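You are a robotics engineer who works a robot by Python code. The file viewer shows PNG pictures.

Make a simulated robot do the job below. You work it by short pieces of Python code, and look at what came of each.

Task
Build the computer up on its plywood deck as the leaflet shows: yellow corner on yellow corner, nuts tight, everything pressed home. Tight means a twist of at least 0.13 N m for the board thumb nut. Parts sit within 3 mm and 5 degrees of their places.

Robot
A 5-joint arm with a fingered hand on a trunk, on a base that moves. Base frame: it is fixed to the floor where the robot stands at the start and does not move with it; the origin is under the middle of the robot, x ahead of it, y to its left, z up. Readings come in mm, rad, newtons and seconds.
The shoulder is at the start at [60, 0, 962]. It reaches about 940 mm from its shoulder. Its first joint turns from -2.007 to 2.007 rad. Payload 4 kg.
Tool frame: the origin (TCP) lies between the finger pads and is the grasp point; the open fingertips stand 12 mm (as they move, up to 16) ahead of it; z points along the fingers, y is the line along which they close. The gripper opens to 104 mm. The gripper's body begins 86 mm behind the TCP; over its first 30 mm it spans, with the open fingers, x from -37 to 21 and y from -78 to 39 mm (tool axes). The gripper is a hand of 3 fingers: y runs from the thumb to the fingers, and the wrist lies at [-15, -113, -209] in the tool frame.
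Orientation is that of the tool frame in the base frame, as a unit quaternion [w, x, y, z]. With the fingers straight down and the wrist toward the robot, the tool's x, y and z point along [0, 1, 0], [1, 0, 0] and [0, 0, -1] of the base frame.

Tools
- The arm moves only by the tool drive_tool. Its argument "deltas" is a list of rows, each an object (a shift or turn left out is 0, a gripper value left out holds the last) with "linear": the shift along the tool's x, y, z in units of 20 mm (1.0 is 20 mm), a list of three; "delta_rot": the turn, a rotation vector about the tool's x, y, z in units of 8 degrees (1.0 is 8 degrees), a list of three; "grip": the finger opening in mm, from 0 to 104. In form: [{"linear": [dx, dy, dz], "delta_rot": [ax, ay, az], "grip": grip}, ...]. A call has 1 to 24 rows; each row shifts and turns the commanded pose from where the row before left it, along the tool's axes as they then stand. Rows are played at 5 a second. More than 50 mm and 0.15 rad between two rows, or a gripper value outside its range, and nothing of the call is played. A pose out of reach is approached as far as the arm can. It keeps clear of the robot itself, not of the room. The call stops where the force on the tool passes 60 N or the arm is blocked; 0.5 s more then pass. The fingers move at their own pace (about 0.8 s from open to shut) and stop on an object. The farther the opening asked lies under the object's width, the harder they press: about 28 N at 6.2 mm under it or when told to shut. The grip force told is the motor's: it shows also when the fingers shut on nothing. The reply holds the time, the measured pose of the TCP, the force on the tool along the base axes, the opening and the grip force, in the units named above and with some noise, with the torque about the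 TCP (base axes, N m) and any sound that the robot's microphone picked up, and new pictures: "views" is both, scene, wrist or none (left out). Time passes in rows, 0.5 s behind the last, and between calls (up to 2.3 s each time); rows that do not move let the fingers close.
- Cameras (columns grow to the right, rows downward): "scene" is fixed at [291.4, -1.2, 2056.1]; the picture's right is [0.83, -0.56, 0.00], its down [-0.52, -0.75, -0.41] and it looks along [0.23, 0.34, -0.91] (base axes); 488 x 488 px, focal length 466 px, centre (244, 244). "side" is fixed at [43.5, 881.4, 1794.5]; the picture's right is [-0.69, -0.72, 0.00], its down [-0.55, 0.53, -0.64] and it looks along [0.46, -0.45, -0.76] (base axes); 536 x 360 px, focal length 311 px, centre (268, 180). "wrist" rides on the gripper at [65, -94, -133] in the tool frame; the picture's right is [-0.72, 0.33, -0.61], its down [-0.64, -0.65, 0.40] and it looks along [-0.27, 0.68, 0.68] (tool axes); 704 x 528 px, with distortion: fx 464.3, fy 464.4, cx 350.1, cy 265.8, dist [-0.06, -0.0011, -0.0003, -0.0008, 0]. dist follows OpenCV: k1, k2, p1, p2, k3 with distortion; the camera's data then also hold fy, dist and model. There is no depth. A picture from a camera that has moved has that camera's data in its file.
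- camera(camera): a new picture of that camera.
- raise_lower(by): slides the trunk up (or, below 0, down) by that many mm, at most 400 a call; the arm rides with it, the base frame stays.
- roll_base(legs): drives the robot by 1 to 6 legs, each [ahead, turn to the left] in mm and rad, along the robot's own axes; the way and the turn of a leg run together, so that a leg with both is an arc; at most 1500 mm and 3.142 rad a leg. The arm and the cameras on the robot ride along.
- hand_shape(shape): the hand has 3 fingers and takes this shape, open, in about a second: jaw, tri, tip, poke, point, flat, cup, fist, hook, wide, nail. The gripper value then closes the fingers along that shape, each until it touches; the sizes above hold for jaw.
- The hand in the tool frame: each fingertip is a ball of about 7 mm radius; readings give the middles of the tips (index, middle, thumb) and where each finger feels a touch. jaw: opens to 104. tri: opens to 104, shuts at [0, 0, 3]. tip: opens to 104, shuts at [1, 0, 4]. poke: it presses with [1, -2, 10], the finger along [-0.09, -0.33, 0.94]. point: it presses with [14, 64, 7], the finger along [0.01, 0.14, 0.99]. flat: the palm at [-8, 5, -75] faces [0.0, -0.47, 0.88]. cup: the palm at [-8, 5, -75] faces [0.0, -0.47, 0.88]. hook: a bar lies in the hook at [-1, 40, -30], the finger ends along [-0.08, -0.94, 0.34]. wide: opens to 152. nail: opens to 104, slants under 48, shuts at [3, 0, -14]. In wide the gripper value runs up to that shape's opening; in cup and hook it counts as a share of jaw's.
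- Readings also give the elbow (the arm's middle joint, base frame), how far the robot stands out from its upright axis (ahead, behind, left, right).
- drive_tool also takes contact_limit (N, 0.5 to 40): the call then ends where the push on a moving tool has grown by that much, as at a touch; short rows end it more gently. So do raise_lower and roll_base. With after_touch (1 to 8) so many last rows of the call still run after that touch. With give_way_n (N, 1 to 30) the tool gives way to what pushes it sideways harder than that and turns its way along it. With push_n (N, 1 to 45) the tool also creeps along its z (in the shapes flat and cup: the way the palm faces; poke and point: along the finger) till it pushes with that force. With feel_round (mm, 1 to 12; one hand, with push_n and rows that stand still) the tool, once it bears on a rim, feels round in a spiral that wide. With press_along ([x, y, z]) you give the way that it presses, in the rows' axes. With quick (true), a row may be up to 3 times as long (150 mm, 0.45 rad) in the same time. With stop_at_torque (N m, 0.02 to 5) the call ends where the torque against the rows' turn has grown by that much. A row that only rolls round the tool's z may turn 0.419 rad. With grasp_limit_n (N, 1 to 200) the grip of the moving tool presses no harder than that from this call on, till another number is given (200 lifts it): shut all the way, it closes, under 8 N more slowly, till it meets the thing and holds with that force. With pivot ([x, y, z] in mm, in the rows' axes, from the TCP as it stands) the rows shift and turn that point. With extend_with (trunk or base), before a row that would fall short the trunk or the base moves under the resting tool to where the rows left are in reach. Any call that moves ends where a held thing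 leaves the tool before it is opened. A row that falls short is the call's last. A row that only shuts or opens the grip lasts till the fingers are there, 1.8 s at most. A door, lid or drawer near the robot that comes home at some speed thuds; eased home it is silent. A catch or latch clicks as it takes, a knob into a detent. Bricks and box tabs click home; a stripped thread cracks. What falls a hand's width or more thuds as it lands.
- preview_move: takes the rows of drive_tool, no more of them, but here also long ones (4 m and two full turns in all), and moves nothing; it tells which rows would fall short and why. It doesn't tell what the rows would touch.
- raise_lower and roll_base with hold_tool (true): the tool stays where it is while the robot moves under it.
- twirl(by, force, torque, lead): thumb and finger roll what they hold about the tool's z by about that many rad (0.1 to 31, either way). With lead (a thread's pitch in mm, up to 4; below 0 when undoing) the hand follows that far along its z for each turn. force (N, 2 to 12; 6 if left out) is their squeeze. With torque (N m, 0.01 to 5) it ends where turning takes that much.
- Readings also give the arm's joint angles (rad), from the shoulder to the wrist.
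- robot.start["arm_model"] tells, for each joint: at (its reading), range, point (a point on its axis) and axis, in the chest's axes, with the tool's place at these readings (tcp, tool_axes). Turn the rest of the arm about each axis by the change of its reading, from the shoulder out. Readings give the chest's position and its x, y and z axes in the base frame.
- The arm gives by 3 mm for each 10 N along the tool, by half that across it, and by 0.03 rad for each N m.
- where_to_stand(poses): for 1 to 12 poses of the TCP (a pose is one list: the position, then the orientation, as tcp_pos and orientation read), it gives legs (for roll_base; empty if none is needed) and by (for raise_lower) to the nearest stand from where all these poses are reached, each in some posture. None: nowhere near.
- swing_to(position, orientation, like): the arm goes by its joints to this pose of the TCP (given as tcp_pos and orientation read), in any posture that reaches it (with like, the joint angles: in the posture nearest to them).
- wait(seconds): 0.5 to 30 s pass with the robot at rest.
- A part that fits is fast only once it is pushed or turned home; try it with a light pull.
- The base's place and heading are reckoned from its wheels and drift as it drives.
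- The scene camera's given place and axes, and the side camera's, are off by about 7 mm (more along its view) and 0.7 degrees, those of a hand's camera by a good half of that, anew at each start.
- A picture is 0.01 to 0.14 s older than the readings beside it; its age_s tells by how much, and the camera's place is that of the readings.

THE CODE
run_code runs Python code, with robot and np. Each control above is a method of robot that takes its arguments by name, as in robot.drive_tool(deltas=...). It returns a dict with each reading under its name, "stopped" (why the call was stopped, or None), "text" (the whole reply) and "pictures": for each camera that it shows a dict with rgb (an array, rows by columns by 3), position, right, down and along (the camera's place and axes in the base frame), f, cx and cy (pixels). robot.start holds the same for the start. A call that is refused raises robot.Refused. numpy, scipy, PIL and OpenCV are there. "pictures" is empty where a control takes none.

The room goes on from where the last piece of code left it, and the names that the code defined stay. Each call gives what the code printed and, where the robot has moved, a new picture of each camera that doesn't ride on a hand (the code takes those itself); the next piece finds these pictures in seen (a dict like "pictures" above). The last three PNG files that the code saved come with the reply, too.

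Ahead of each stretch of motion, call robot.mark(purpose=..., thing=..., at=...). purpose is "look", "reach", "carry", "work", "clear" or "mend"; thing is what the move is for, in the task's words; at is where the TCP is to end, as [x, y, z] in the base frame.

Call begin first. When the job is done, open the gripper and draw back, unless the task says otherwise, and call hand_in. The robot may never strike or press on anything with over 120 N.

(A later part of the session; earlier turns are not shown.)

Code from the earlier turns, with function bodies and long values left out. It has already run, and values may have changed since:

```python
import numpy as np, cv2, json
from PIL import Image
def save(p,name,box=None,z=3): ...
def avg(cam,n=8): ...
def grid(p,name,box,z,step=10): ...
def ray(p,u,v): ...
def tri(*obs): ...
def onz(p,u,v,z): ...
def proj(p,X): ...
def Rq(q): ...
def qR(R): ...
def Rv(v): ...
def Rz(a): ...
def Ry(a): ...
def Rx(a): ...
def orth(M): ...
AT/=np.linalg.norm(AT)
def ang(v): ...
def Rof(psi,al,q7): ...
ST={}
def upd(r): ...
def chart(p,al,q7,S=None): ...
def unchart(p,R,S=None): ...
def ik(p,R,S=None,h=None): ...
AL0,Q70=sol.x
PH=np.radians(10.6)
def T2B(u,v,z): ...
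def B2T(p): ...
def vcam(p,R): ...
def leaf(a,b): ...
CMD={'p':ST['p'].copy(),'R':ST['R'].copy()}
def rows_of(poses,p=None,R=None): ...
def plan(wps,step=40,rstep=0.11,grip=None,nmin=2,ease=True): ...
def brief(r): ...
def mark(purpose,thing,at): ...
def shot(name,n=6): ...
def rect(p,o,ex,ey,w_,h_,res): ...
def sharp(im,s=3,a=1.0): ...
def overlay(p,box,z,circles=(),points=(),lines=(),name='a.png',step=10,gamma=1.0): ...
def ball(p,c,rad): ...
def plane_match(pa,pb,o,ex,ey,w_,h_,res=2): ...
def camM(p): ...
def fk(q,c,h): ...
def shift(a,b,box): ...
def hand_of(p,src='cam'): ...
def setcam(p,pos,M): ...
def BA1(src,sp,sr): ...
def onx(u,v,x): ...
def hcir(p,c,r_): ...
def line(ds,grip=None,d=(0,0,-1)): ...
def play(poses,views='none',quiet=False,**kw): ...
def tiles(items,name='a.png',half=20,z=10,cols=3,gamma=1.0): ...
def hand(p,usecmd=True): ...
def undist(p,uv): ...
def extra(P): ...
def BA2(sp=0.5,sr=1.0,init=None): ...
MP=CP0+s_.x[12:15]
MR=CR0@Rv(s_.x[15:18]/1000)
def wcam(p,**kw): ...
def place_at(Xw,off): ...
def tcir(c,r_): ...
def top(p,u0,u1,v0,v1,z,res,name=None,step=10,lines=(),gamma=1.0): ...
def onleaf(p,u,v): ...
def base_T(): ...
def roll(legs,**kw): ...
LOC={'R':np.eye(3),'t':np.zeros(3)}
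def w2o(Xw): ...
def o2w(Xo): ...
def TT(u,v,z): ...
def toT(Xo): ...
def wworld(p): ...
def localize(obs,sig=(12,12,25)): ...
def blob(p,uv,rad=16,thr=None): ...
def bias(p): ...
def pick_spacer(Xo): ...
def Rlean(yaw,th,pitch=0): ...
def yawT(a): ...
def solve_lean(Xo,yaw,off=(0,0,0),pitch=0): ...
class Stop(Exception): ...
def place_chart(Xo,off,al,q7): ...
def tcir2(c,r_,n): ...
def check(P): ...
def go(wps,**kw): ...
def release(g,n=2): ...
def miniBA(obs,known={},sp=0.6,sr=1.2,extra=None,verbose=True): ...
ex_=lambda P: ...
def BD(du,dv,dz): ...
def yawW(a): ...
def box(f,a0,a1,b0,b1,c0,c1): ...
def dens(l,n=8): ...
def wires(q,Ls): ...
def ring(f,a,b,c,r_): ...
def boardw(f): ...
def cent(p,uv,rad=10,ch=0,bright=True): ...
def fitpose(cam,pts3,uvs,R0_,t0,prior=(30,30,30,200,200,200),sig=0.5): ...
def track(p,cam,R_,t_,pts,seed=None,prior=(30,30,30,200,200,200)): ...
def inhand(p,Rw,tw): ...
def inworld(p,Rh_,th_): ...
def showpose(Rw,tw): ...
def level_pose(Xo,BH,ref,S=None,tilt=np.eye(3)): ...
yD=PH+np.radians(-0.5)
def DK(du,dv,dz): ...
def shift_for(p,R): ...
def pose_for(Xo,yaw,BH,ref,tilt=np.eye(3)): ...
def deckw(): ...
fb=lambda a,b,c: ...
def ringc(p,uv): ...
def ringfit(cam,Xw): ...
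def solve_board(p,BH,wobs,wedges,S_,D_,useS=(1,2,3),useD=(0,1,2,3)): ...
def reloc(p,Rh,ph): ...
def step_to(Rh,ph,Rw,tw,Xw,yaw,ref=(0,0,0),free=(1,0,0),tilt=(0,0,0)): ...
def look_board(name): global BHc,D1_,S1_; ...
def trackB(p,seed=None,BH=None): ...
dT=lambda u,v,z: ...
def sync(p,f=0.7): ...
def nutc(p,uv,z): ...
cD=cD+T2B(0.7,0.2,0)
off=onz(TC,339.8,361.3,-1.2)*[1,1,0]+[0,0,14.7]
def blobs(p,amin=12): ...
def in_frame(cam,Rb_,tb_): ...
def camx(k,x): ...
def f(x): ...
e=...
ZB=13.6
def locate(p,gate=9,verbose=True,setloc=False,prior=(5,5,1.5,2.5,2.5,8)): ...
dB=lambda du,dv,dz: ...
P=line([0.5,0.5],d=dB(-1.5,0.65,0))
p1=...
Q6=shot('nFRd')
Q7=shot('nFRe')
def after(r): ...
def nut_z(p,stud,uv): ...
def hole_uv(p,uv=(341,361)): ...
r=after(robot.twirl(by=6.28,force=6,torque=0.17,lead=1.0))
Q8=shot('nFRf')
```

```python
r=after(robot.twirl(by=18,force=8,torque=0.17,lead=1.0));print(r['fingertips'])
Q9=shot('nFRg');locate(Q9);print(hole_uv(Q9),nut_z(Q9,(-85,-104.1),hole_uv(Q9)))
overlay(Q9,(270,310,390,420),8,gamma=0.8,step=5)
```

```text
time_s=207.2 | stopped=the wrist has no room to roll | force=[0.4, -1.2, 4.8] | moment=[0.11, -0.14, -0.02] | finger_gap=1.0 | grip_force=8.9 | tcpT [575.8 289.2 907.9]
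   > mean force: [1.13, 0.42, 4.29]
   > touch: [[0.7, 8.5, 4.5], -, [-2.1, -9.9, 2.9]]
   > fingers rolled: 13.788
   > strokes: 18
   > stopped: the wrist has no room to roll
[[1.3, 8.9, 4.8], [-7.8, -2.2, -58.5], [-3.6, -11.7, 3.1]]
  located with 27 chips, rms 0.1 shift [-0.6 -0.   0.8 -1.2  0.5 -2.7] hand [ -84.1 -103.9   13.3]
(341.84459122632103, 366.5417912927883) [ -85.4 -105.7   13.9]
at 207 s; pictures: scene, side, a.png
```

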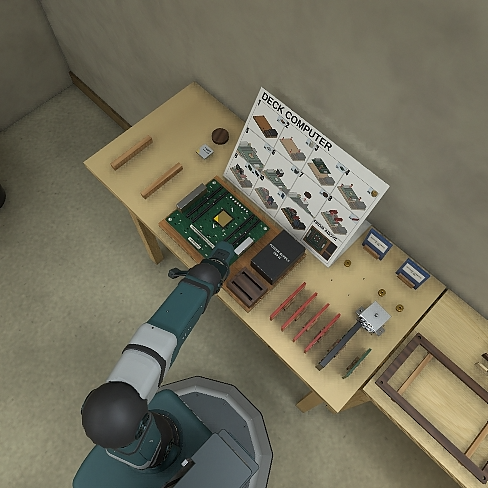

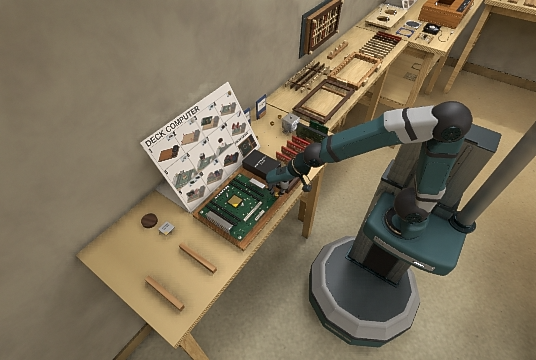

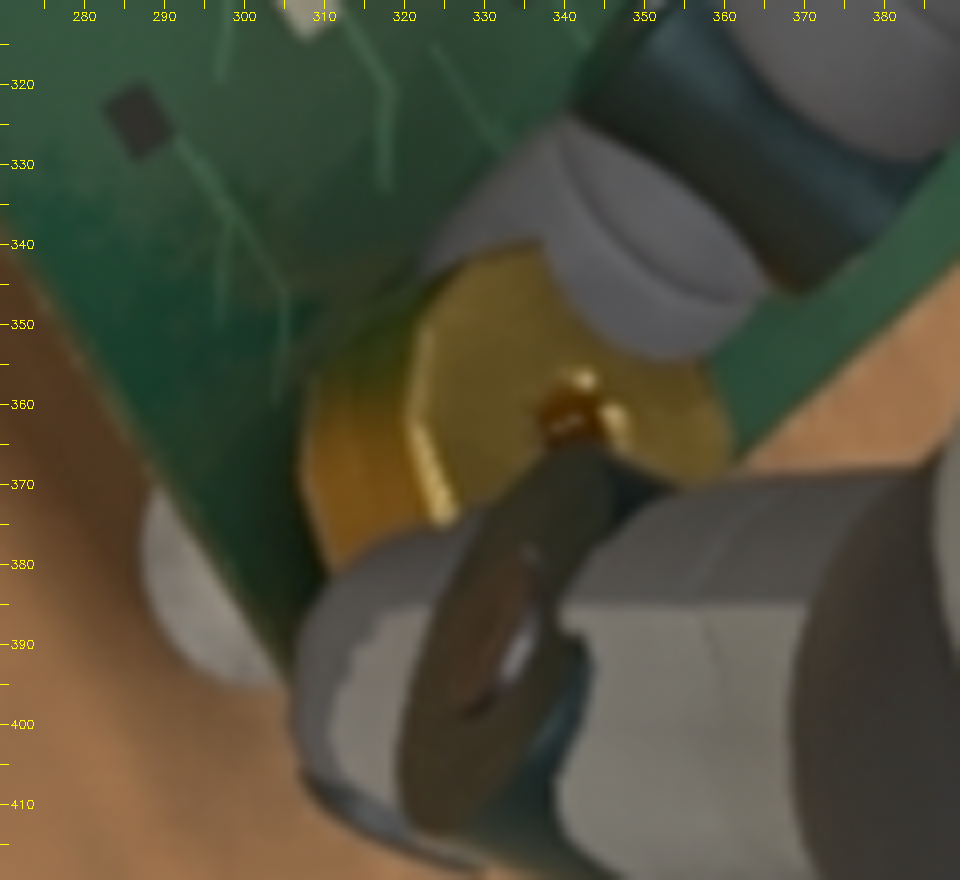

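```python
def mom(n=1):
    out=[ST['r']['moment']]
    for i in range(n): out.append(upd(robot.wait(seconds=0.5))['moment'])
    return np.mean(out,0)
hp,hR=hand(Q9,usecmd=False);CMD['p'],CMD['R']=hp.copy(),hR.copy()
piv=hp+hR@np.array([0,0,4.])+[0,0,0.8];yaw0=np.arctan2(hR[1,1],hR[0,1]);print(np.degrees(yaw0),unchart(hp,hR))
def turnposes(piv,y0,y1,n,grip=None):
    return [(*solve_lean(piv,y,(0,0,4))[:2],grip) for y in np.linspace(y0,y1,n+1)[1:]]
P=turnposes(piv,yaw0,yaw0,2,0)+turnposes(piv,yaw0,yaw0-np.radians(8),6,0)
r=play(P,grasp_limit_n=200);print(r['fingertips'])
Q10=shot('nFRh');locate(Q10);overlay(Q10,(270,310,390,420),8,gamma=0.8,step=5)
```

```text
32.88011998059275 (np.float64(2.4900433643126005), np.float64(0.005312982800716556), np.float64(-0.001108574918693725), np.float64(0.5787274287685955))
time_s=209.1 | stopped=None | force=[1.0, 3.5, -4.1] | moment=[0.03, 0.0, -0.02] | finger_gap=0.1 | grip_force=28.0 | tcpT [575.7 289.2 908.2]
   > touch: [[1.5, 7.3, 3.8], -, [-4.4, -9.1, 3.5]]
   off cmd [ 0.  -0.5 -0.1] [-0.001, 0.001, -0.002]
[[2.1, 7.2, 3.6], [-9.0, -1.0, -58.4], [-4.7, -9.9, 3.3]]
  located with 30 chips, rms 0.08 shift [-0.3  0.   0.7 -1.3  0.  -1.4] hand [ -84.1 -104.    13.6]
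at 209 s; pictures: scene, side, a.png
```

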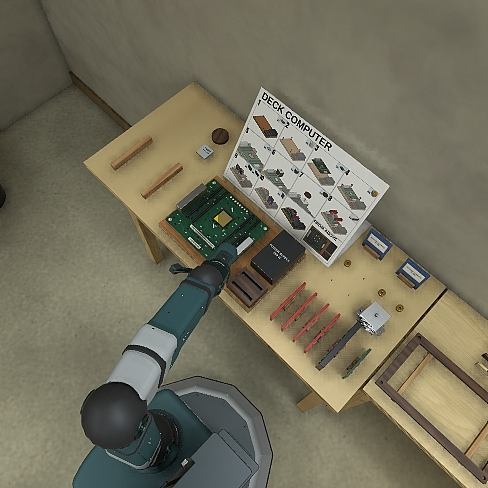

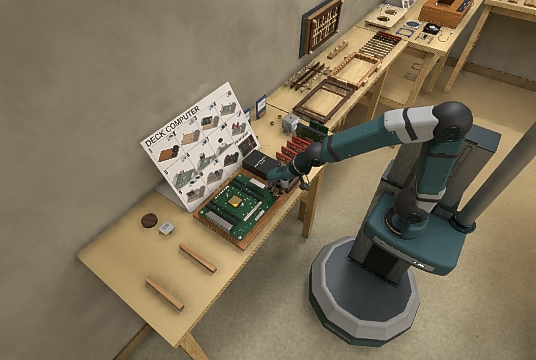

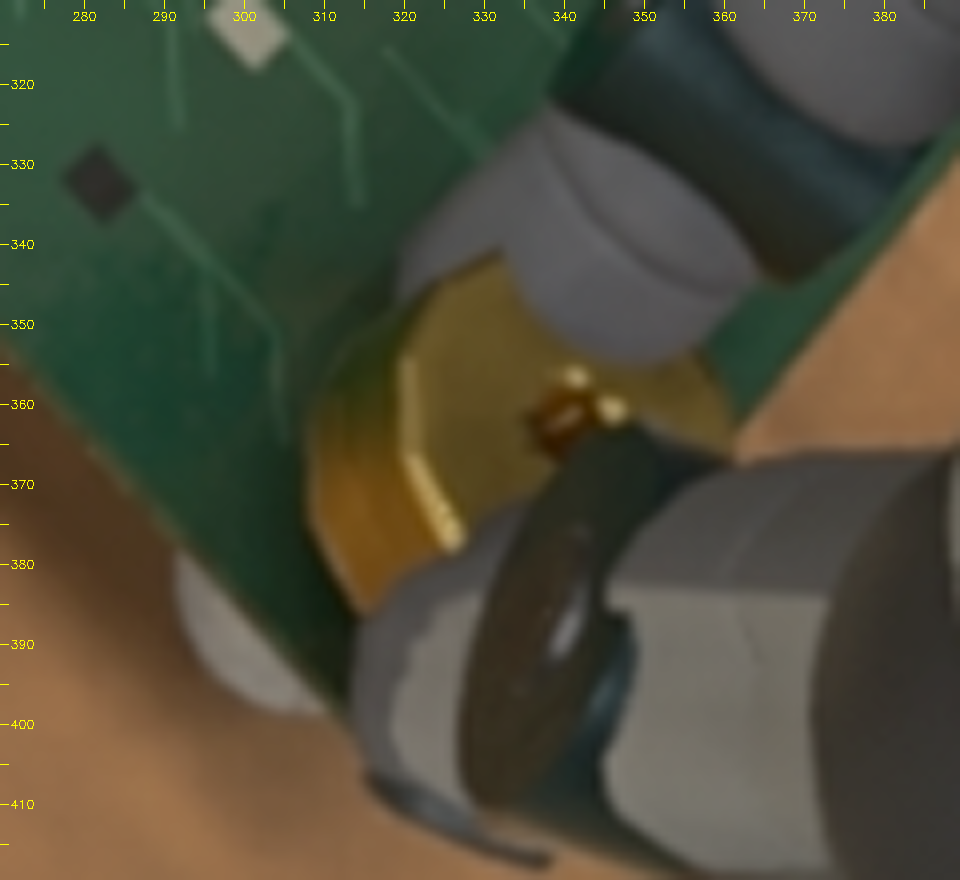

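```python
release(24)
t=place_at(w2o(DK(-85,-104.1,ZB+14.3))-bias(Q10)*0,[0.3,-0.5,0])
ph,Rh=Q10['bp'],Q10['bR'];tB=np.array([-85+0.5,-104.1+0.2,14.2]);t=CMD['p']+dB(*(tB-ph))
go([(t,AL0,0)],step=3,rstep=0.06,grip=24,quiet=True)
Q11=shot('nFRi');locate(Q11);overlay(Q11,(270,310,390,420),6,gamma=0.8,step=5,name='a.png')
r=after(robot.twirl(by=3,force=12,torque=0.14,lead=1.0));print(r['fingertips'])
Q12=shot('nFRj');locate(Q12);overlay(Q12,(270,310,390,420),6,gamma=0.8,step=5,name='b.png')
```

```text
located with 26 chips, rms 0.1 shift [-0.1 -0.7  0.8  0.3  0.6 -2.6] hand [ -84.1 -104.3   15.4]
time_s=226.9 | stopped=the wrist has no room to roll | force=[0.4, -0.5, 0.8] | moment=[-0.01, 0.08, -0.02] | finger_gap=8.7 | grip_force=12.0 | tcpT [577.3 289.8 906.4]
   > mean force: [0.94, -0.6, 4.49]
   > touch: [[0.4, 6.8, 3.2], -, [-1.9, -10.1, 1.8]]
   > fingers rolled: 1.431
   > strokes: 3
   > stopped: the wrist has no room to roll
[[0.7, 7.8, 2.8], [-9.4, -2.1, -59.3], [-1.4, -11.6, 1.8]]
  located with 26 chips, rms 0.13 shift [-0.4 -0.4  1.2 -0.8  1.2 -3.5] hand [ -83.3 -104.5   12.4]
at 227 s; pictures: scene, side, a.png, b.png
```

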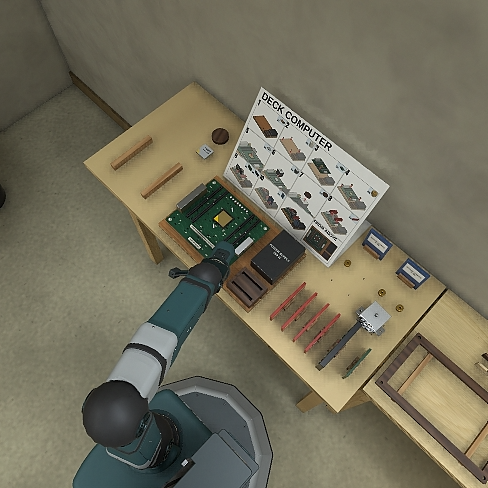

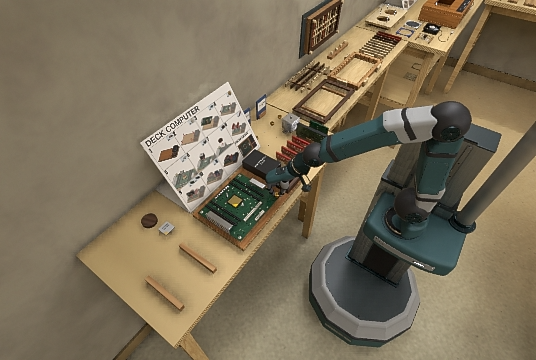

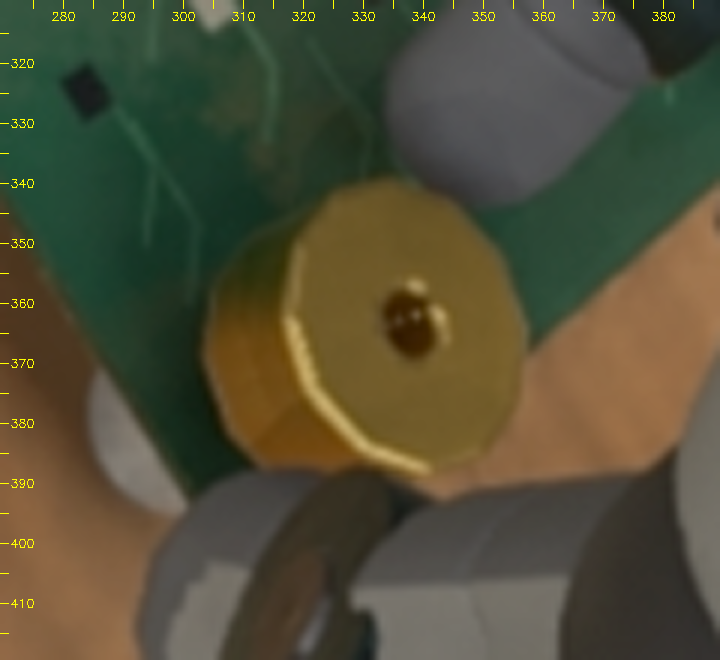

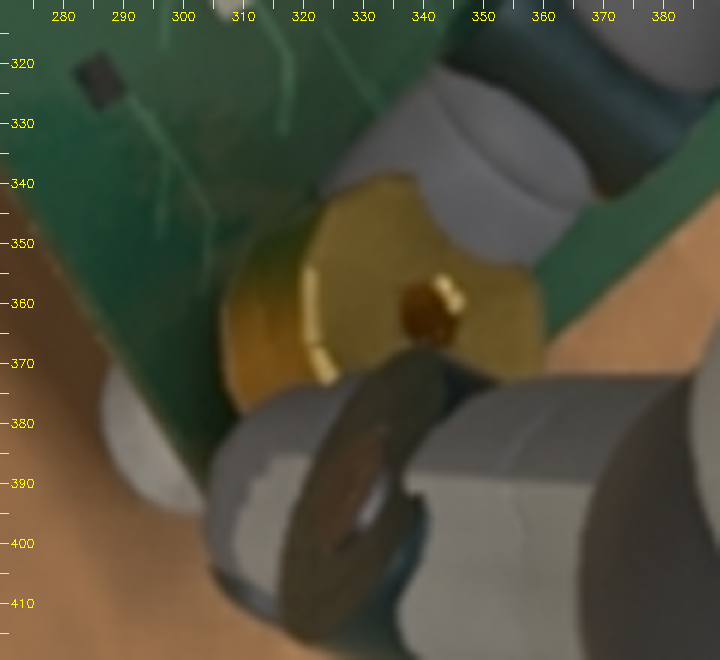

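```python
print(nut_z(Q11,(-85,-104.1),(337.5,363.3)),nut_z(Q12,(-85,-104.1),(341,361.5)))
hp,hR=hand(Q12,usecmd=False);CMD['p'],CMD['R']=hp.copy(),hR.copy()
piv=hp+dB(*(np.array([-84.6,-104.1,9.8])-Q12['bp']));yaw0=np.arctan2(hR[1,1],hR[0,1])
y=yaw0
for k in range(3):
    r=play(turnposes(piv,y,y-np.radians(9),5,0),grasp_limit_n=14);y-=np.radians(9);print(r['fingertips'])
    if r['moment'][2]>0.14: break
Q13=shot('nFRk');locate(Q13);overlay(Q13,(270,310,390,420),6,gamma=0.8,step=5)
```

```text
[ -85.1 -104.5   14.3] [ -85.1 -104.4   14.6]
time_s=228.2 | stopped=None | force=[2.3, 0.1, -0.7] | moment=[0.02, -0.07, 0.03] | finger_gap=5.2 | grip_force=14.0 | tcpT [574.9 289.2 909.2]
   > touch: [[0.8, 7.3, 3.9], -, [-3.3, -9.1, 2.2]]
   off cmd [ 0.3 -0.3  1.4] [-0.001, -0.002, 0.004]
[[1.5, 9.5, 3.9], [-9.4, -2.1, -59.3], [-2.8, -11.2, 1.8]]
time_s=229.7 | stopped=None | force=[3.0, 0.2, 0.1] | moment=[-0.01, -0.01, 0.11] | finger_gap=6.3 | grip_force=13.9 | tcpT [576.2 289.2 907.7]
   > touch: [[1.1, 7.1, 4.1], -, [-3.9, -10.1, 2.3]]
   off cmd [1.5 0.5 0. ] [-0.0, -0.003, 0.002]
[[0.9, 7.4, 3.6], [-9.4, -2.1, -59.3], [-3.5, -11.3, 2.2]]
time_s=231.1 | stopped=None | force=[2.1, -1.4, -0.7] | moment=[0.01, 0.01, 0.16] | finger_gap=6.4 | grip_force=13.6 | tcpT [575.3 288.9 908.8]
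   > touch: [[0.9, 8.3, 4.1], -, [-3.5, -9.6, 2.2]]
   off cmd [0.7 0.5 1.3] [-0.001, -0.002, 0.004]
[[1.2, 9.4, 4.4], [-9.4, -2.1, -59.3], [-2.6, -10.7, 2.2]]
  located with 28 chips, rms 0.07 shift [ 0.3  0.4  0.7 -0.4  2.1 -4.1] hand [ -84.4 -104.6   13.1]
at 231 s; pictures: scene, side, a.png
```

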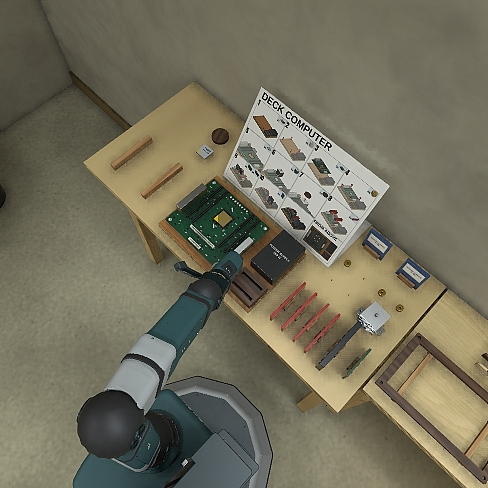

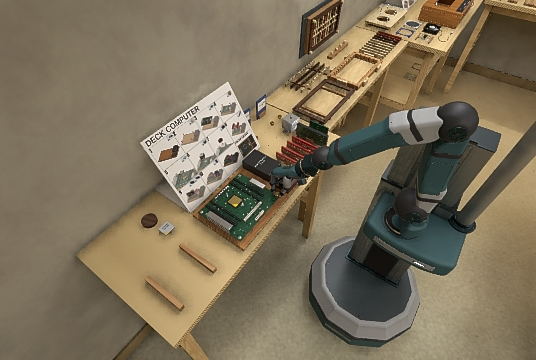

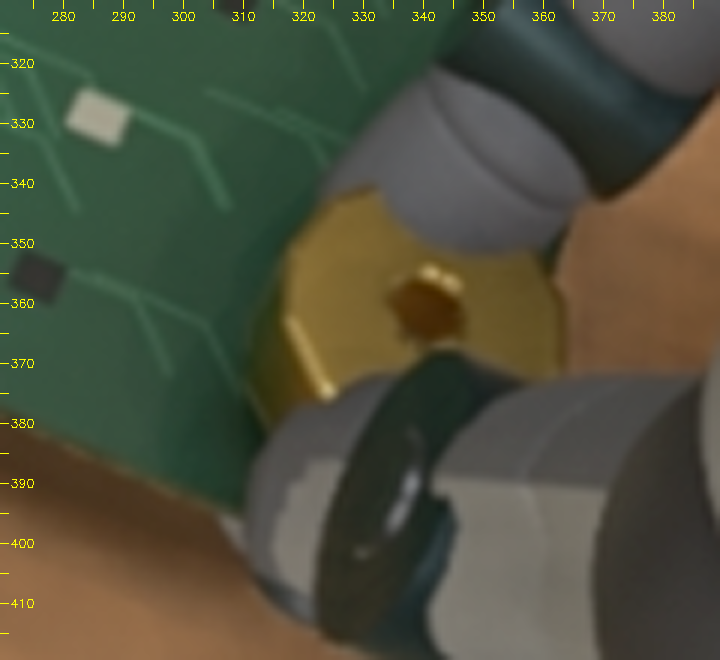

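```python
P=turnposes(piv,y,y-np.radians(6),4,0);y-=np.radians(6)
r=play(P);print(r['fingertips'],np.round(mom(2),3).tolist())
Q14=shot('nFRl');locate(Q14)
def nutview(p,c,z=15.3,name=None): 
    return rect(p['bcam'],np.array([c[0]+13,c[1]+13,z]),np.array([0,-1.,0]),np.array([-1.,0,0]),26,26,12)
Image.fromarray(np.vstack([np.hstack([nutview(p,(-85,-104.2)) for p in ps]) for ps in([Q9,Q10,Q11],[Q12,Q13,Q14])])).save('a.png')
```

```text
time_s=232.2 | stopped=None | force=[0.3, -3.3, 0.4] | moment=[-0.01, 0.03, 0.15] | finger_gap=7.1 | grip_force=13.9 | tcpT [574.6 287.3 909.4]
   > touch: [[0.8, 8.2, 4.0], -, [-1.3, -10.3, 1.8]]
   off cmd [ 0.4 -0.8  2. ] [-0.004, -0.001, 0.004]
[[0.9, 7.6, 4.0], [-9.4, -2.1, -59.3], [-1.6, -12.5, 2.6]] [-0.013, 0.003, 0.14]
  located with 27 chips, rms 0.07 shift [ 0.5  0.1  0.6 -0.7  2.  -3.1] hand [ -84.3 -105.4   12.9]
at 233 s; pictures: scene, side, a.png
```

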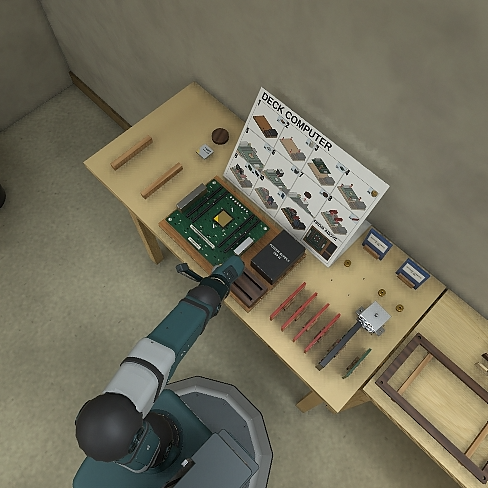

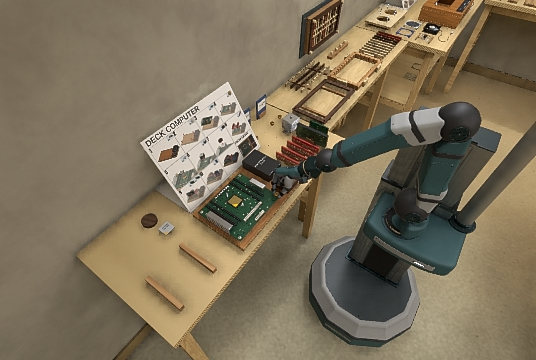

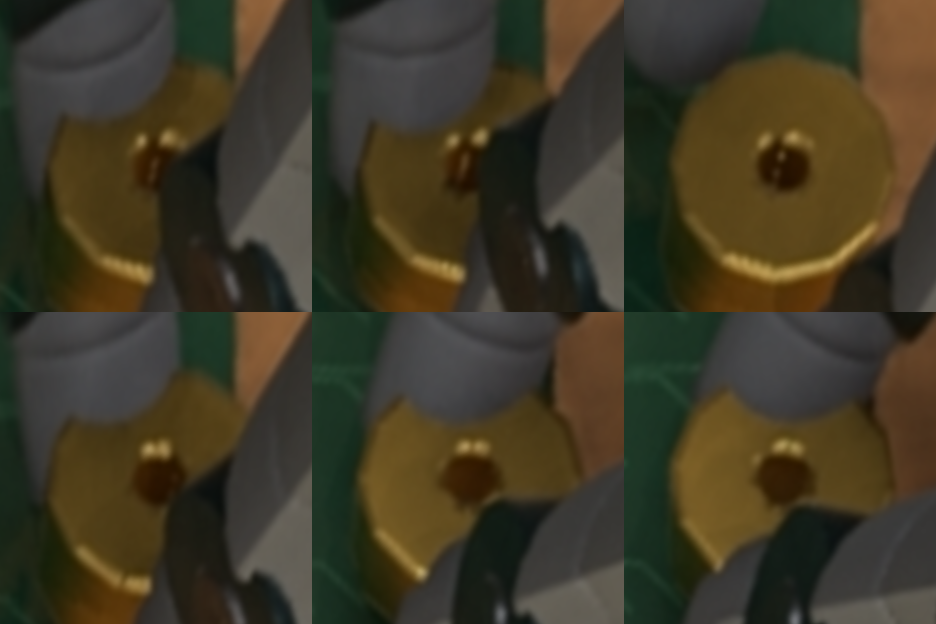

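```python
piv=piv+dB(0,0.6,0)
P=turnposes(piv,y,y,2,0)+turnposes(piv,y,y-np.radians(8),5,0);y-=np.radians(8)
r=play(P,grasp_limit_n=22);print(r['fingertips'],np.round(mom(2),3).tolist())
Q15=shot('nFRm');locate(Q15)
Image.fromarray(np.hstack([nutview(p,(-85,-104.2)) for p in [Q13,Q14,Q15]])).save('a.png')
```

```text
time_s=234.9 | stopped=None | force=[2.7, -4.6, -0.4] | moment=[-0.04, -0.01, 0.15] | finger_gap=6.0 | grip_force=22.0 | tcpT [574.6 287.6 908.5]
   > touch: [[1.3, 7.6, 3.5], -, [-0.8, -10.4, 2.2]]
   off cmd [ 0.9 -0.5  1.5] [-0.006, 0.003, 0.003]
[[0.6, 8.9, 3.3], [-9.4, -2.1, -59.3], [-1.9, -11.1, 2.3]] [-0.06, -0.003, 0.133]
  located with 28 chips, rms 0.1 shift [ 0.3 -0.   0.5  0.1  1.1 -5. ] hand [ -85.2 -105.6   12.6]
at 236 s; pictures: scene, side, a.png
```

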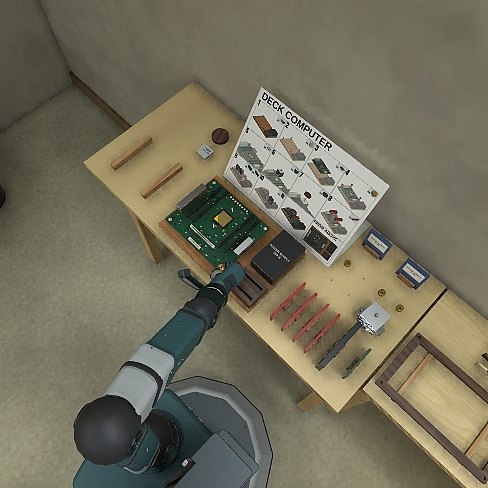

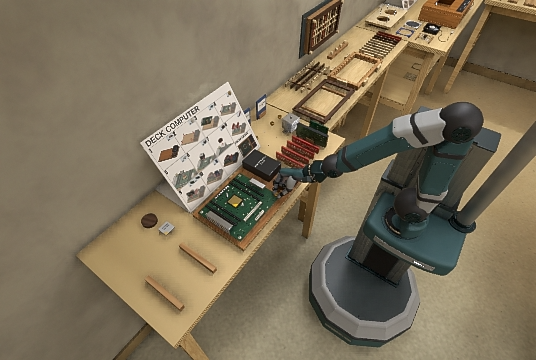

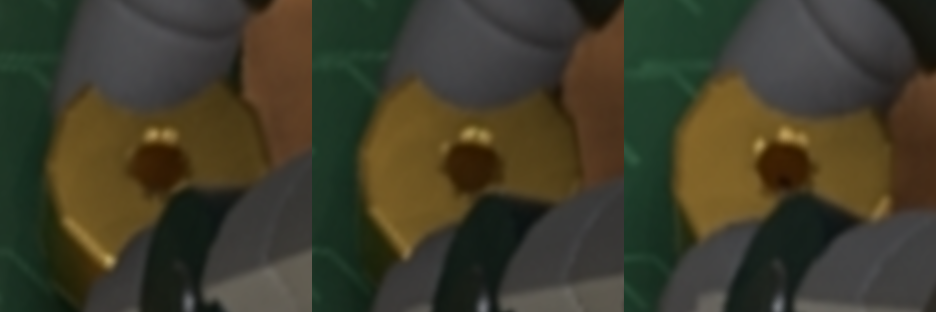

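```python
from scipy.ndimage import map_coordinates as mc
def polar(p,c,z=15.0,r0=6,r1=11.5):
    a=np.radians(np.arange(0,360,0.5));rr=np.arange(r0,r1,0.05);A_,R_=np.meshgrid(a,rr)
    Y=np.stack([c[0]+R_*np.cos(A_),c[1]+R_*np.sin(A_),z+0*A_],-1).reshape(-1,3);uv=proj(p['bcam'],Y).reshape(*A_.shape,2).astype(np.float32)
    return cv2.remap(p['rgb'],uv[...,0],uv[...,1],cv2.INTER_CUBIC)
ims=[]
for p in [Q11,Q12,Q13,Q14,Q15]:
    im=polar(p,(-85,-104.2));im=np.clip(im*1.6,0,255).astype(np.uint8);im=cv2.resize(im,None,fx=2,fy=2)
    for a in range(0,360,30): cv2.line(im,(a*4,0),(a*4,12),(255,255,255),1)
    ims.append(im)
Image.fromarray(np.vstack(ims)).save('a.png')
```

```text
at 236 s; pictures: a.png
```

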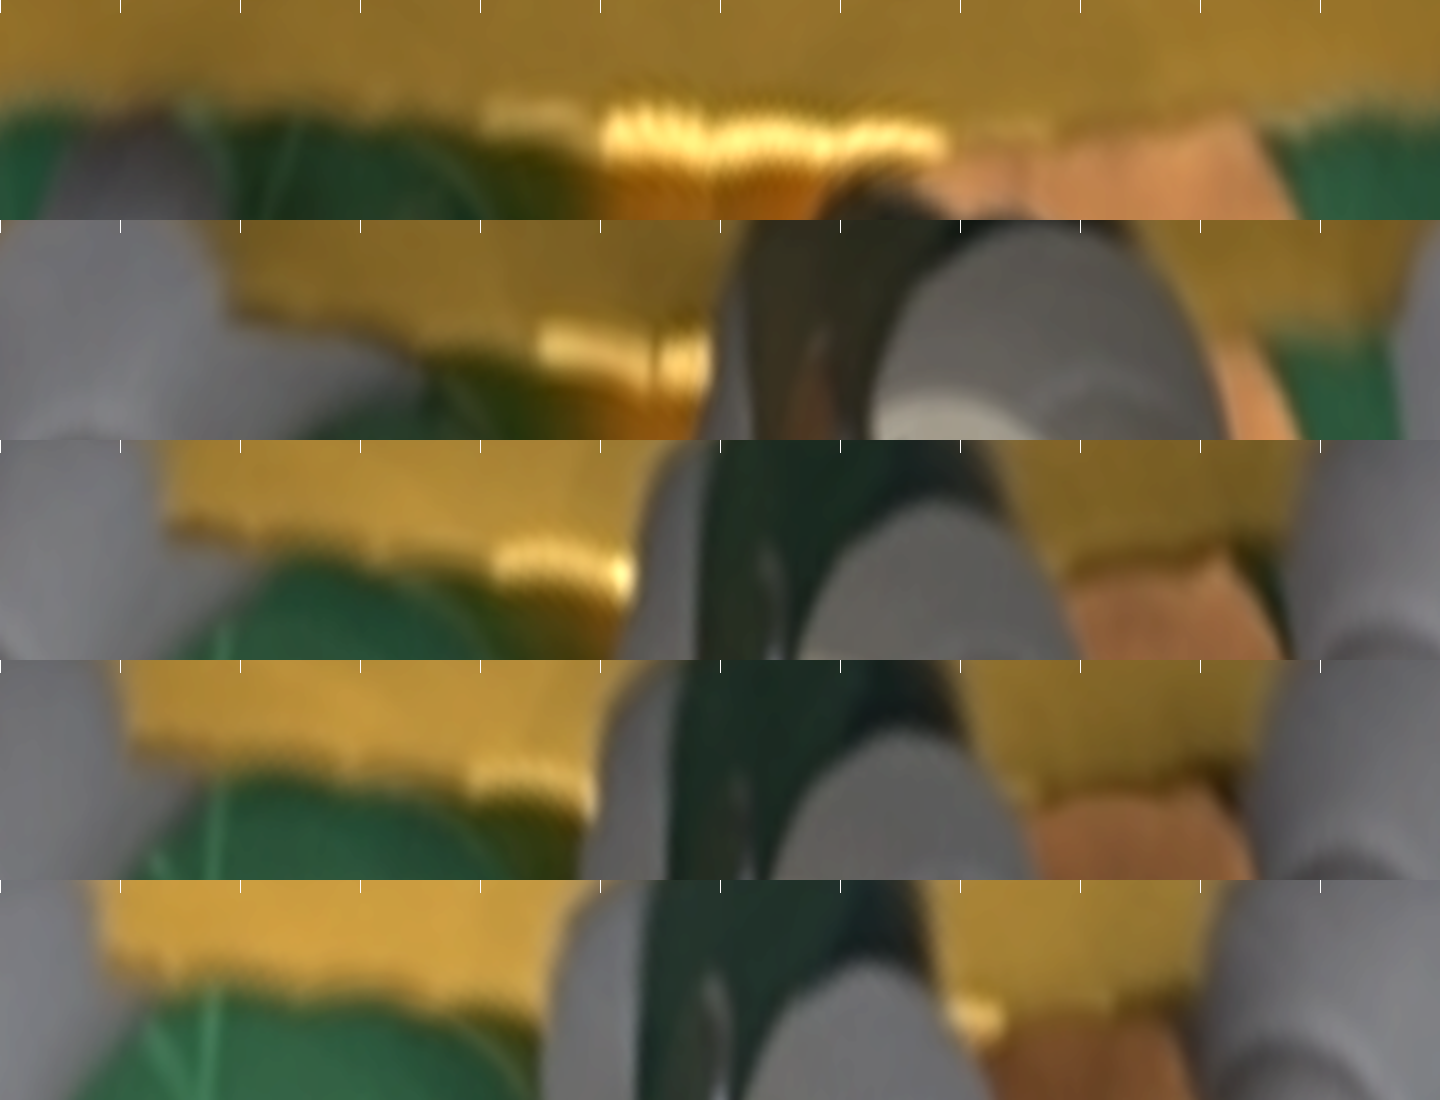

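```python
release(24)
y1=yaw0+np.radians(20)
piv=piv+dB(0.3,0.5,0.5)
play(turnposes(piv,y,y1,9,24),quiet=True);y=y1
Q16=shot('nFRn');ph,Rh=locate(Q16);e=np.array([-85,-104.2,10.2])-(ph+Rh@[0.3,-0.7,4]);print(e);piv=piv+dB(*e)
r=play(turnposes(piv,y,y,3,0),grasp_limit_n=18,quiet=True)
for k in range(3):
    r=play(turnposes(piv,y,y-np.radians(20),7,0));y-=np.radians(20);print(r['fingertips'])
    if r['moment'][2]>0.2: break
print(np.round(mom(2),3).tolist())
Q17=shot('nFRo');locate(Q17)
def polars(ps,c,name='a.png'):
    ims=[]
    for p in ps:
        im=cv2.resize(np.clip(polar(p,c)*1.6,0,255).astype(np.uint8),None,fx=2,fy=2)
        for a in range(0,360,30): cv2.line(im,(a*4,0),(a*4,12),(255,255,255),1)
        ims.append(im)
    Image.fromarray(np.vstack(ims)).save(name)
polars([Q15,Q16,Q17],(-85,-104.2))
```

```text
Traceback (most recent call last):
  File "code87", line 5, in <module>
    play(turnposes(piv,y,y1,9,24),quiet=True);y=y1
    ~~~~^^^^^^^^^^^^^^^^^^^^^^^^^^^^^^^^^^^^^
  File "code23", line 7, in play
    r=upd(robot.drive_tool(deltas=rows_of(part),views=views if i+24>=len(poses) else 'none',**kw))
          ~~~~~~~~~~~~~~~~^^^^^^^^^^^^^^^^^^^^^^^^^^^^^^^^^^^^^^^^^^^^^^^^^^^^^^^^^^^^^^^^^^^^^^^
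Refused: row 1 steps farther than a row can; nothing moved
at 238 s; pictures: scene, side
```

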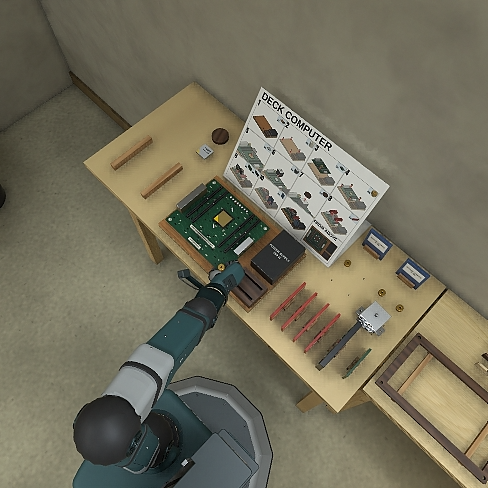

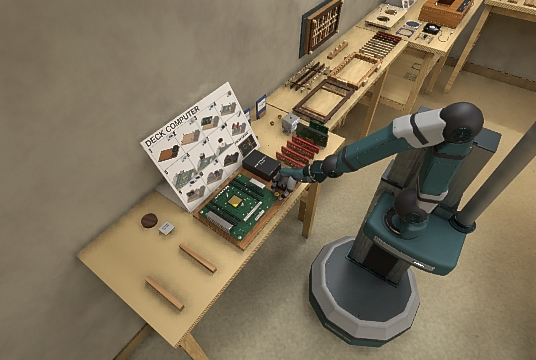

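```python
def lean_pose(piv,th,off=(0,0,4)):
    al=np.arccos(-AT[2]*np.cos(th));R=Rlean(0,th);a=R@AT;R=Rz(-np.arctan2(a[1],a[0]))@R
    al,q7,_,_=unchart(np.array([1e6,0,0.]),R,np.zeros(3));p=place_chart(piv,off,al,q7);return p,chart(p,al,q7)[0]
def leanposes(piv,t0,t1,n,grip=None,off=(0,0,4)): return [(*lean_pose(piv,np.radians(t),off),grip) for t in np.linspace(t0,t1,n+1)[1:]]
thn=np.degrees(np.arcsin(CMD['R'][2,0]));print(thn,lean_pose(piv,np.radians(thn))[0]-CMD['p'])
play(leanposes(piv,thn,-20,13,24),quiet=True);thn=-20
Q16=shot('nFRn');ph,Rh=locate(Q16);e=np.array([-85,-104.2,10.2])-(ph+Rh@[0.3,-0.7,4]);print(e);piv=piv+dB(*e)
r=play(leanposes(piv,thn,thn,3,0),grasp_limit_n=18,quiet=True)
for k in range(3):
    r=play(leanposes(piv,thn,thn+17,8,0));thn+=17;print(r['fingertips'])
    if r['moment'][2]>0.2: break
print(np.round(mom(2),3).tolist())
Q17=shot('nFRo');locate(Q17)
def polars(ps,c,name='a.png'):
    ims=[]
    for p in ps:
        im=cv2.resize(np.clip(polar(p,c)*1.6,0,255).astype(np.uint8),None,fx=2,fy=2)
        for a in range(0,360,30): cv2.line(im,(a*4,0),(a*4,12),(255,255,255),1)
        ims.append(im)
    Image.fromarray(np.vstack(ims)).save(name)
polars([Q15,Q16,Q17],(-85,-104.2))
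```

```text
36.37173985822146 [0.2 0.5 0.5]
  located with 15 chips, rms 0.22 shift [-0.2 -0.   1.1 -0.2  1.7 -2.5] hand [ -85.2 -102.2   14.6]
[-0.2 -0.8 -0.5]
time_s=244.2 | stopped=None | force=[0.0, -1.1, 0.1] | moment=[0.01, -0.04, 0.08] | finger_gap=11.3 | grip_force=17.9 | tcpT [575.7 288.8 909.6]
   > touch: [[1.7, 7.9, 4.5], -, [-1.2, -9.3, 3.4]]
   off cmd [ 1.3 -1.4  1.8] [-0.0, -0.003, 0.003]
[[4.1, 11.7, 3.8], [-7.7, -2.0, -58.8], [-3.2, -13.9, 3.1]]
time_s=246.4 | stopped=None | force=[7.4, 5.8, 0.1] | moment=[0.01, -0.01, 0.02] | finger_gap=5.4 | grip_force=18.3 | tcpT [577.7 290.  908.5]
   > touch: [[5.4, 2.4, 3.0], -, -]
   off cmd [2.8 1.2 0.9] [0.001, -0.0, -0.002]
[[3.9, 4.2, 3.5], [-7.7, -2.0, -58.8], [11.5, 2.7, -2.6]]
time_s=247.9 | stopped=stopped in row 6: the held thing left the tool; the commanded pose is now the measured one | force=[3.7, 2.8, 0.6] | moment=[-0.02, 0.01, 0.01] | finger_gap=0.1 | grip_force=18.0 | tcpT [577.7 289.6 910.2]
   > stopped in row 6: the held thing left the tool; the commanded pose is now the measured one
   off cmd [0. 0. 0.] [0.0, 0.0, 0.0]
[[1.9, 3.8, 2.8], [-9.8, -3.2, -53.6], [9.4, 4.6, -1.7]]
[-0.007, 0.0, -0.02]
  located with 28 chips, rms 0.07 shift [ 4.7  3.5  0.7 -1.  -0.8 -9. ] hand [ -76.8 -101.1   15.4]
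at 249 s; pictures: scene, side, a.png
```

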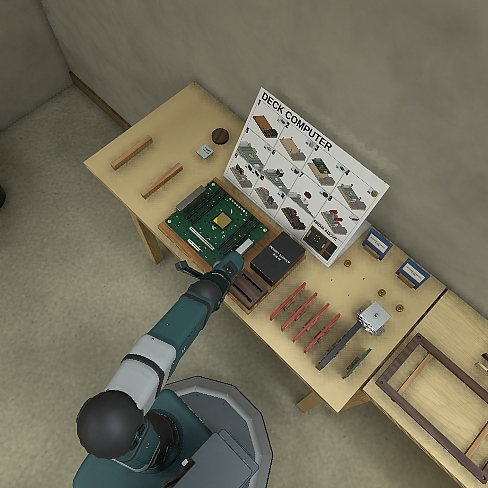

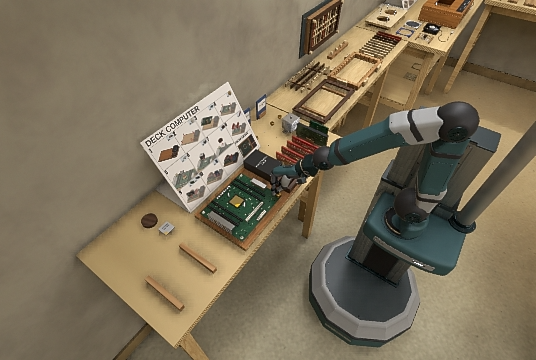

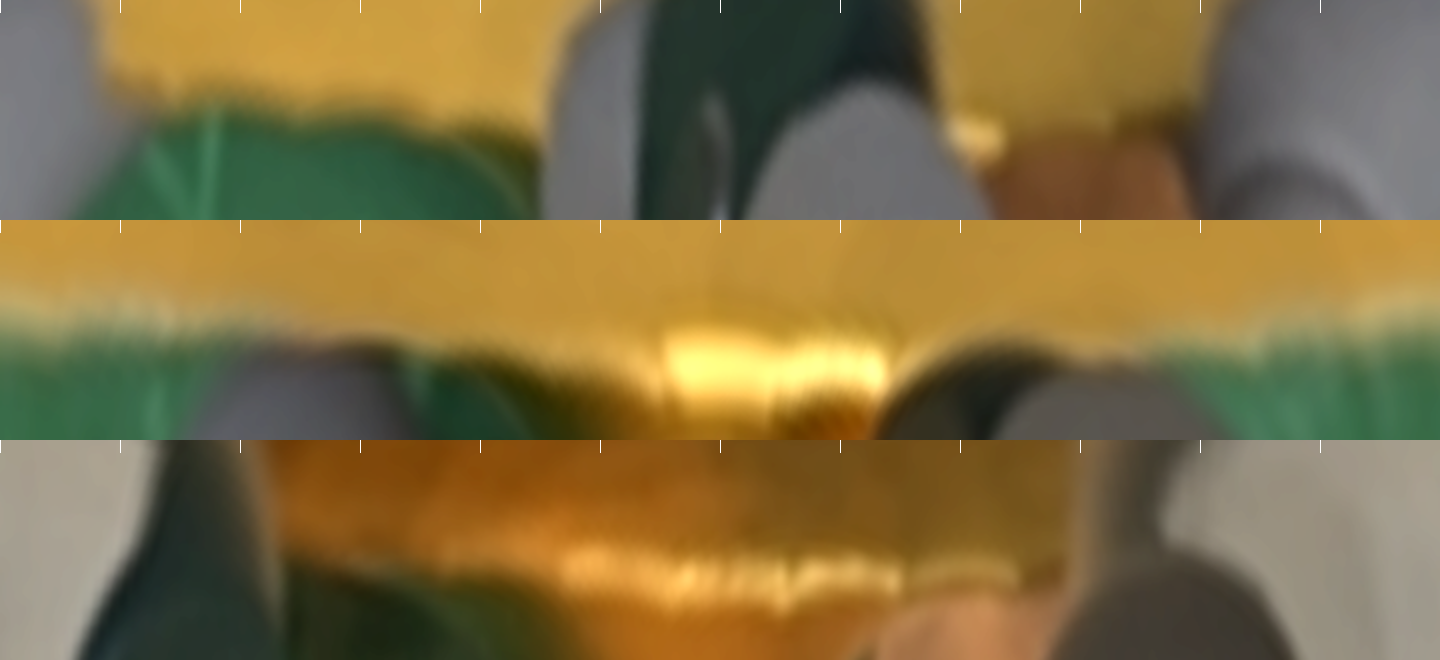

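```python
overlay(Q17,(220,270,440,450),5,gamma=0.8,name='a.png');overlay(Q16,(220,270,440,450),5,gamma=0.8,name='b.png')
print(Q16['bp'],Q16['bR'].round(2).tolist(),ST['r']['fingertips'])
```

```text
[ -85.2 -102.2   14.6] [[-0.73, 0.64, 0.26], [0.6, 0.77, -0.22], [-0.34, -0.0, -0.94]] [[1.9, 3.8, 2.8], [-9.5, -1.8, -57.9], [9.4, 4.6, -1.7]]
at 249 s; pictures: a.png, b.png
```

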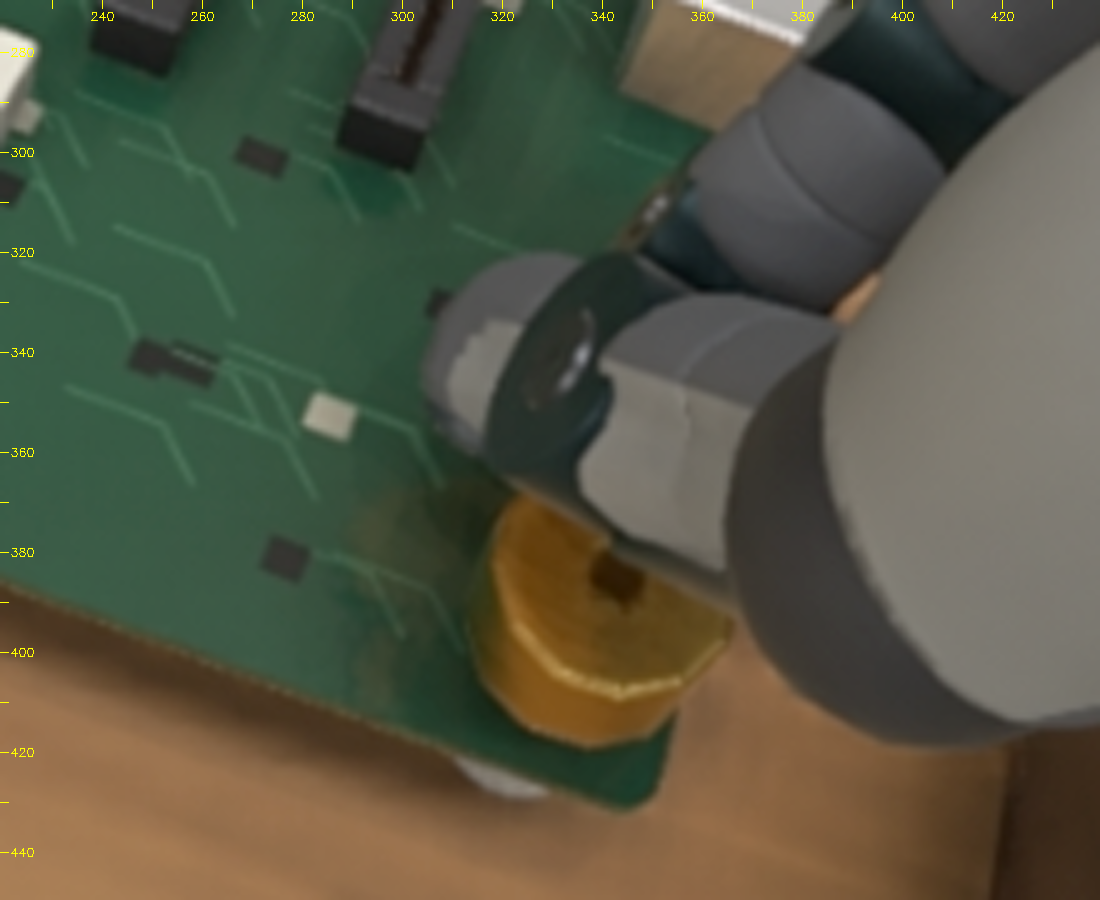

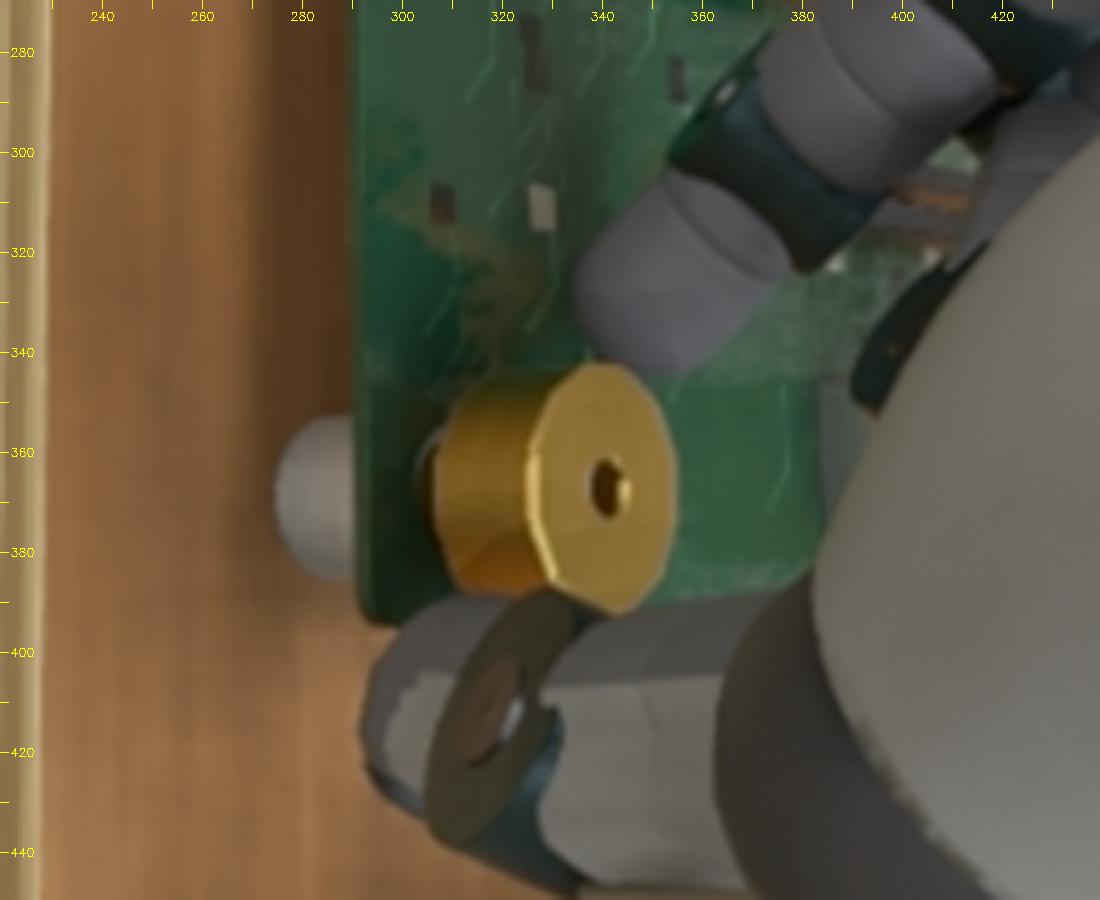

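```python
def rebase(p):
    "the deck has moved: keep the odometry link and move the deck's frame"
    global cD,yD
    q=wworld(p);Rh=camM(q)@MR.T;ph=q['position']-Rh@MP;M=Rh@p['bR'].T;yD=np.arctan2(M[1,0]-M[0,1],M[0,0]+M[1,1]);c=ph-Rz(yD)@p['bp'];cD=np.array([c[0],c[1],cD[2]]);print('  deck centre',B2T(cD),'yaw',round(np.degrees(yD-PH),2))
rebase(Q17)
def OB(du,dv,dz): return w2o(DK(du,dv,dz+ZB))
mark('mend','board thumb nut',OB(-85,-104,14))
play(line([2,4,5,4],d=(0,0,1))+[],quiet=True)
t=place_at(OB(-85,-104.2,0),[0.3,-0.7,0])*[1,1,0]
go([(t+[0,0,895.1+30],AL0,0)],step=5,rstep=0.1,grip=26,quiet=True)
Q18=shot('nFRp');ph,Rh=locate(Q18);e=np.array([-85,-104.2,13.3])-(ph+Rh@[0.3,-0.7,0]);print(e)
go([(CMD['p']+dB(*e),AL0,0)],step=7,grip=26)
Q19=shot('nFRq');locate(Q19)
r=after(robot.twirl(by=0.7,force=12));print(r['fingertips'])
Q20=shot('nFRr');locate(Q20);polars([Q18,Q19,Q20],(-85,-104.2))
overlay(Q20,(270,310,390,420),6,gamma=0.8,step=5,name='b.png')
```

```text
deck centre [651.5 391.1 881.5] yaw 0.02
  located with 30 chips, rms 0.08 shift [-0.5  1.2  0.9 -0.7  2.4 -2.2] hand [ -85.8 -103.2   30.2]
[  1.5  -1.  -16.9]
time_s=253.9 | stopped=None | force=[-0.8, 0.2, 1.1] | moment=[-0.02, -0.02, 0.0] | finger_gap=25.8 | grip_force=0.0 | tcpT [570.9 286.6 908.1]
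   off cmd [-1.   0.9 -0.1] [-0.002, -0.004, 0.009]
  located with 25 chips, rms 0.08 shift [-1.   0.8  0.2 -1.5  0.6 -0.4] hand [ -84.8 -103.9   13. ]
time_s=261.6 | stopped=it turns too hard, or the strokes slip, at about 0.20 N m | force=[-0.9, 0.4, 0.1] | moment=[-0.04, 0.01, -0.02] | finger_gap=17.8 | grip_force=0.1 | tcpT [570.3 286.4 909. ]
   > mean force: [0.41, -0.26, 0.04]
   > touch: [-, -, [-4.2, -9.5, 3.1]]
   > fingers rolled: 0.576
   > strokes: 2
   > stopped: it turns too hard, or the strokes slip, at about 0.20 N m
[[5.4, 13.8, 3.8], [-8.3, -3.1, -51.4], [-3.9, -16.5, 3.4]]
  located with 24 chips, rms 0.07 shift [-0.3  1.   0.8 -1.3  1.  -0. ] hand [ -84.8 -103.5   13.7]
at 262 s; pictures: scene, side, a.png, b.png
```

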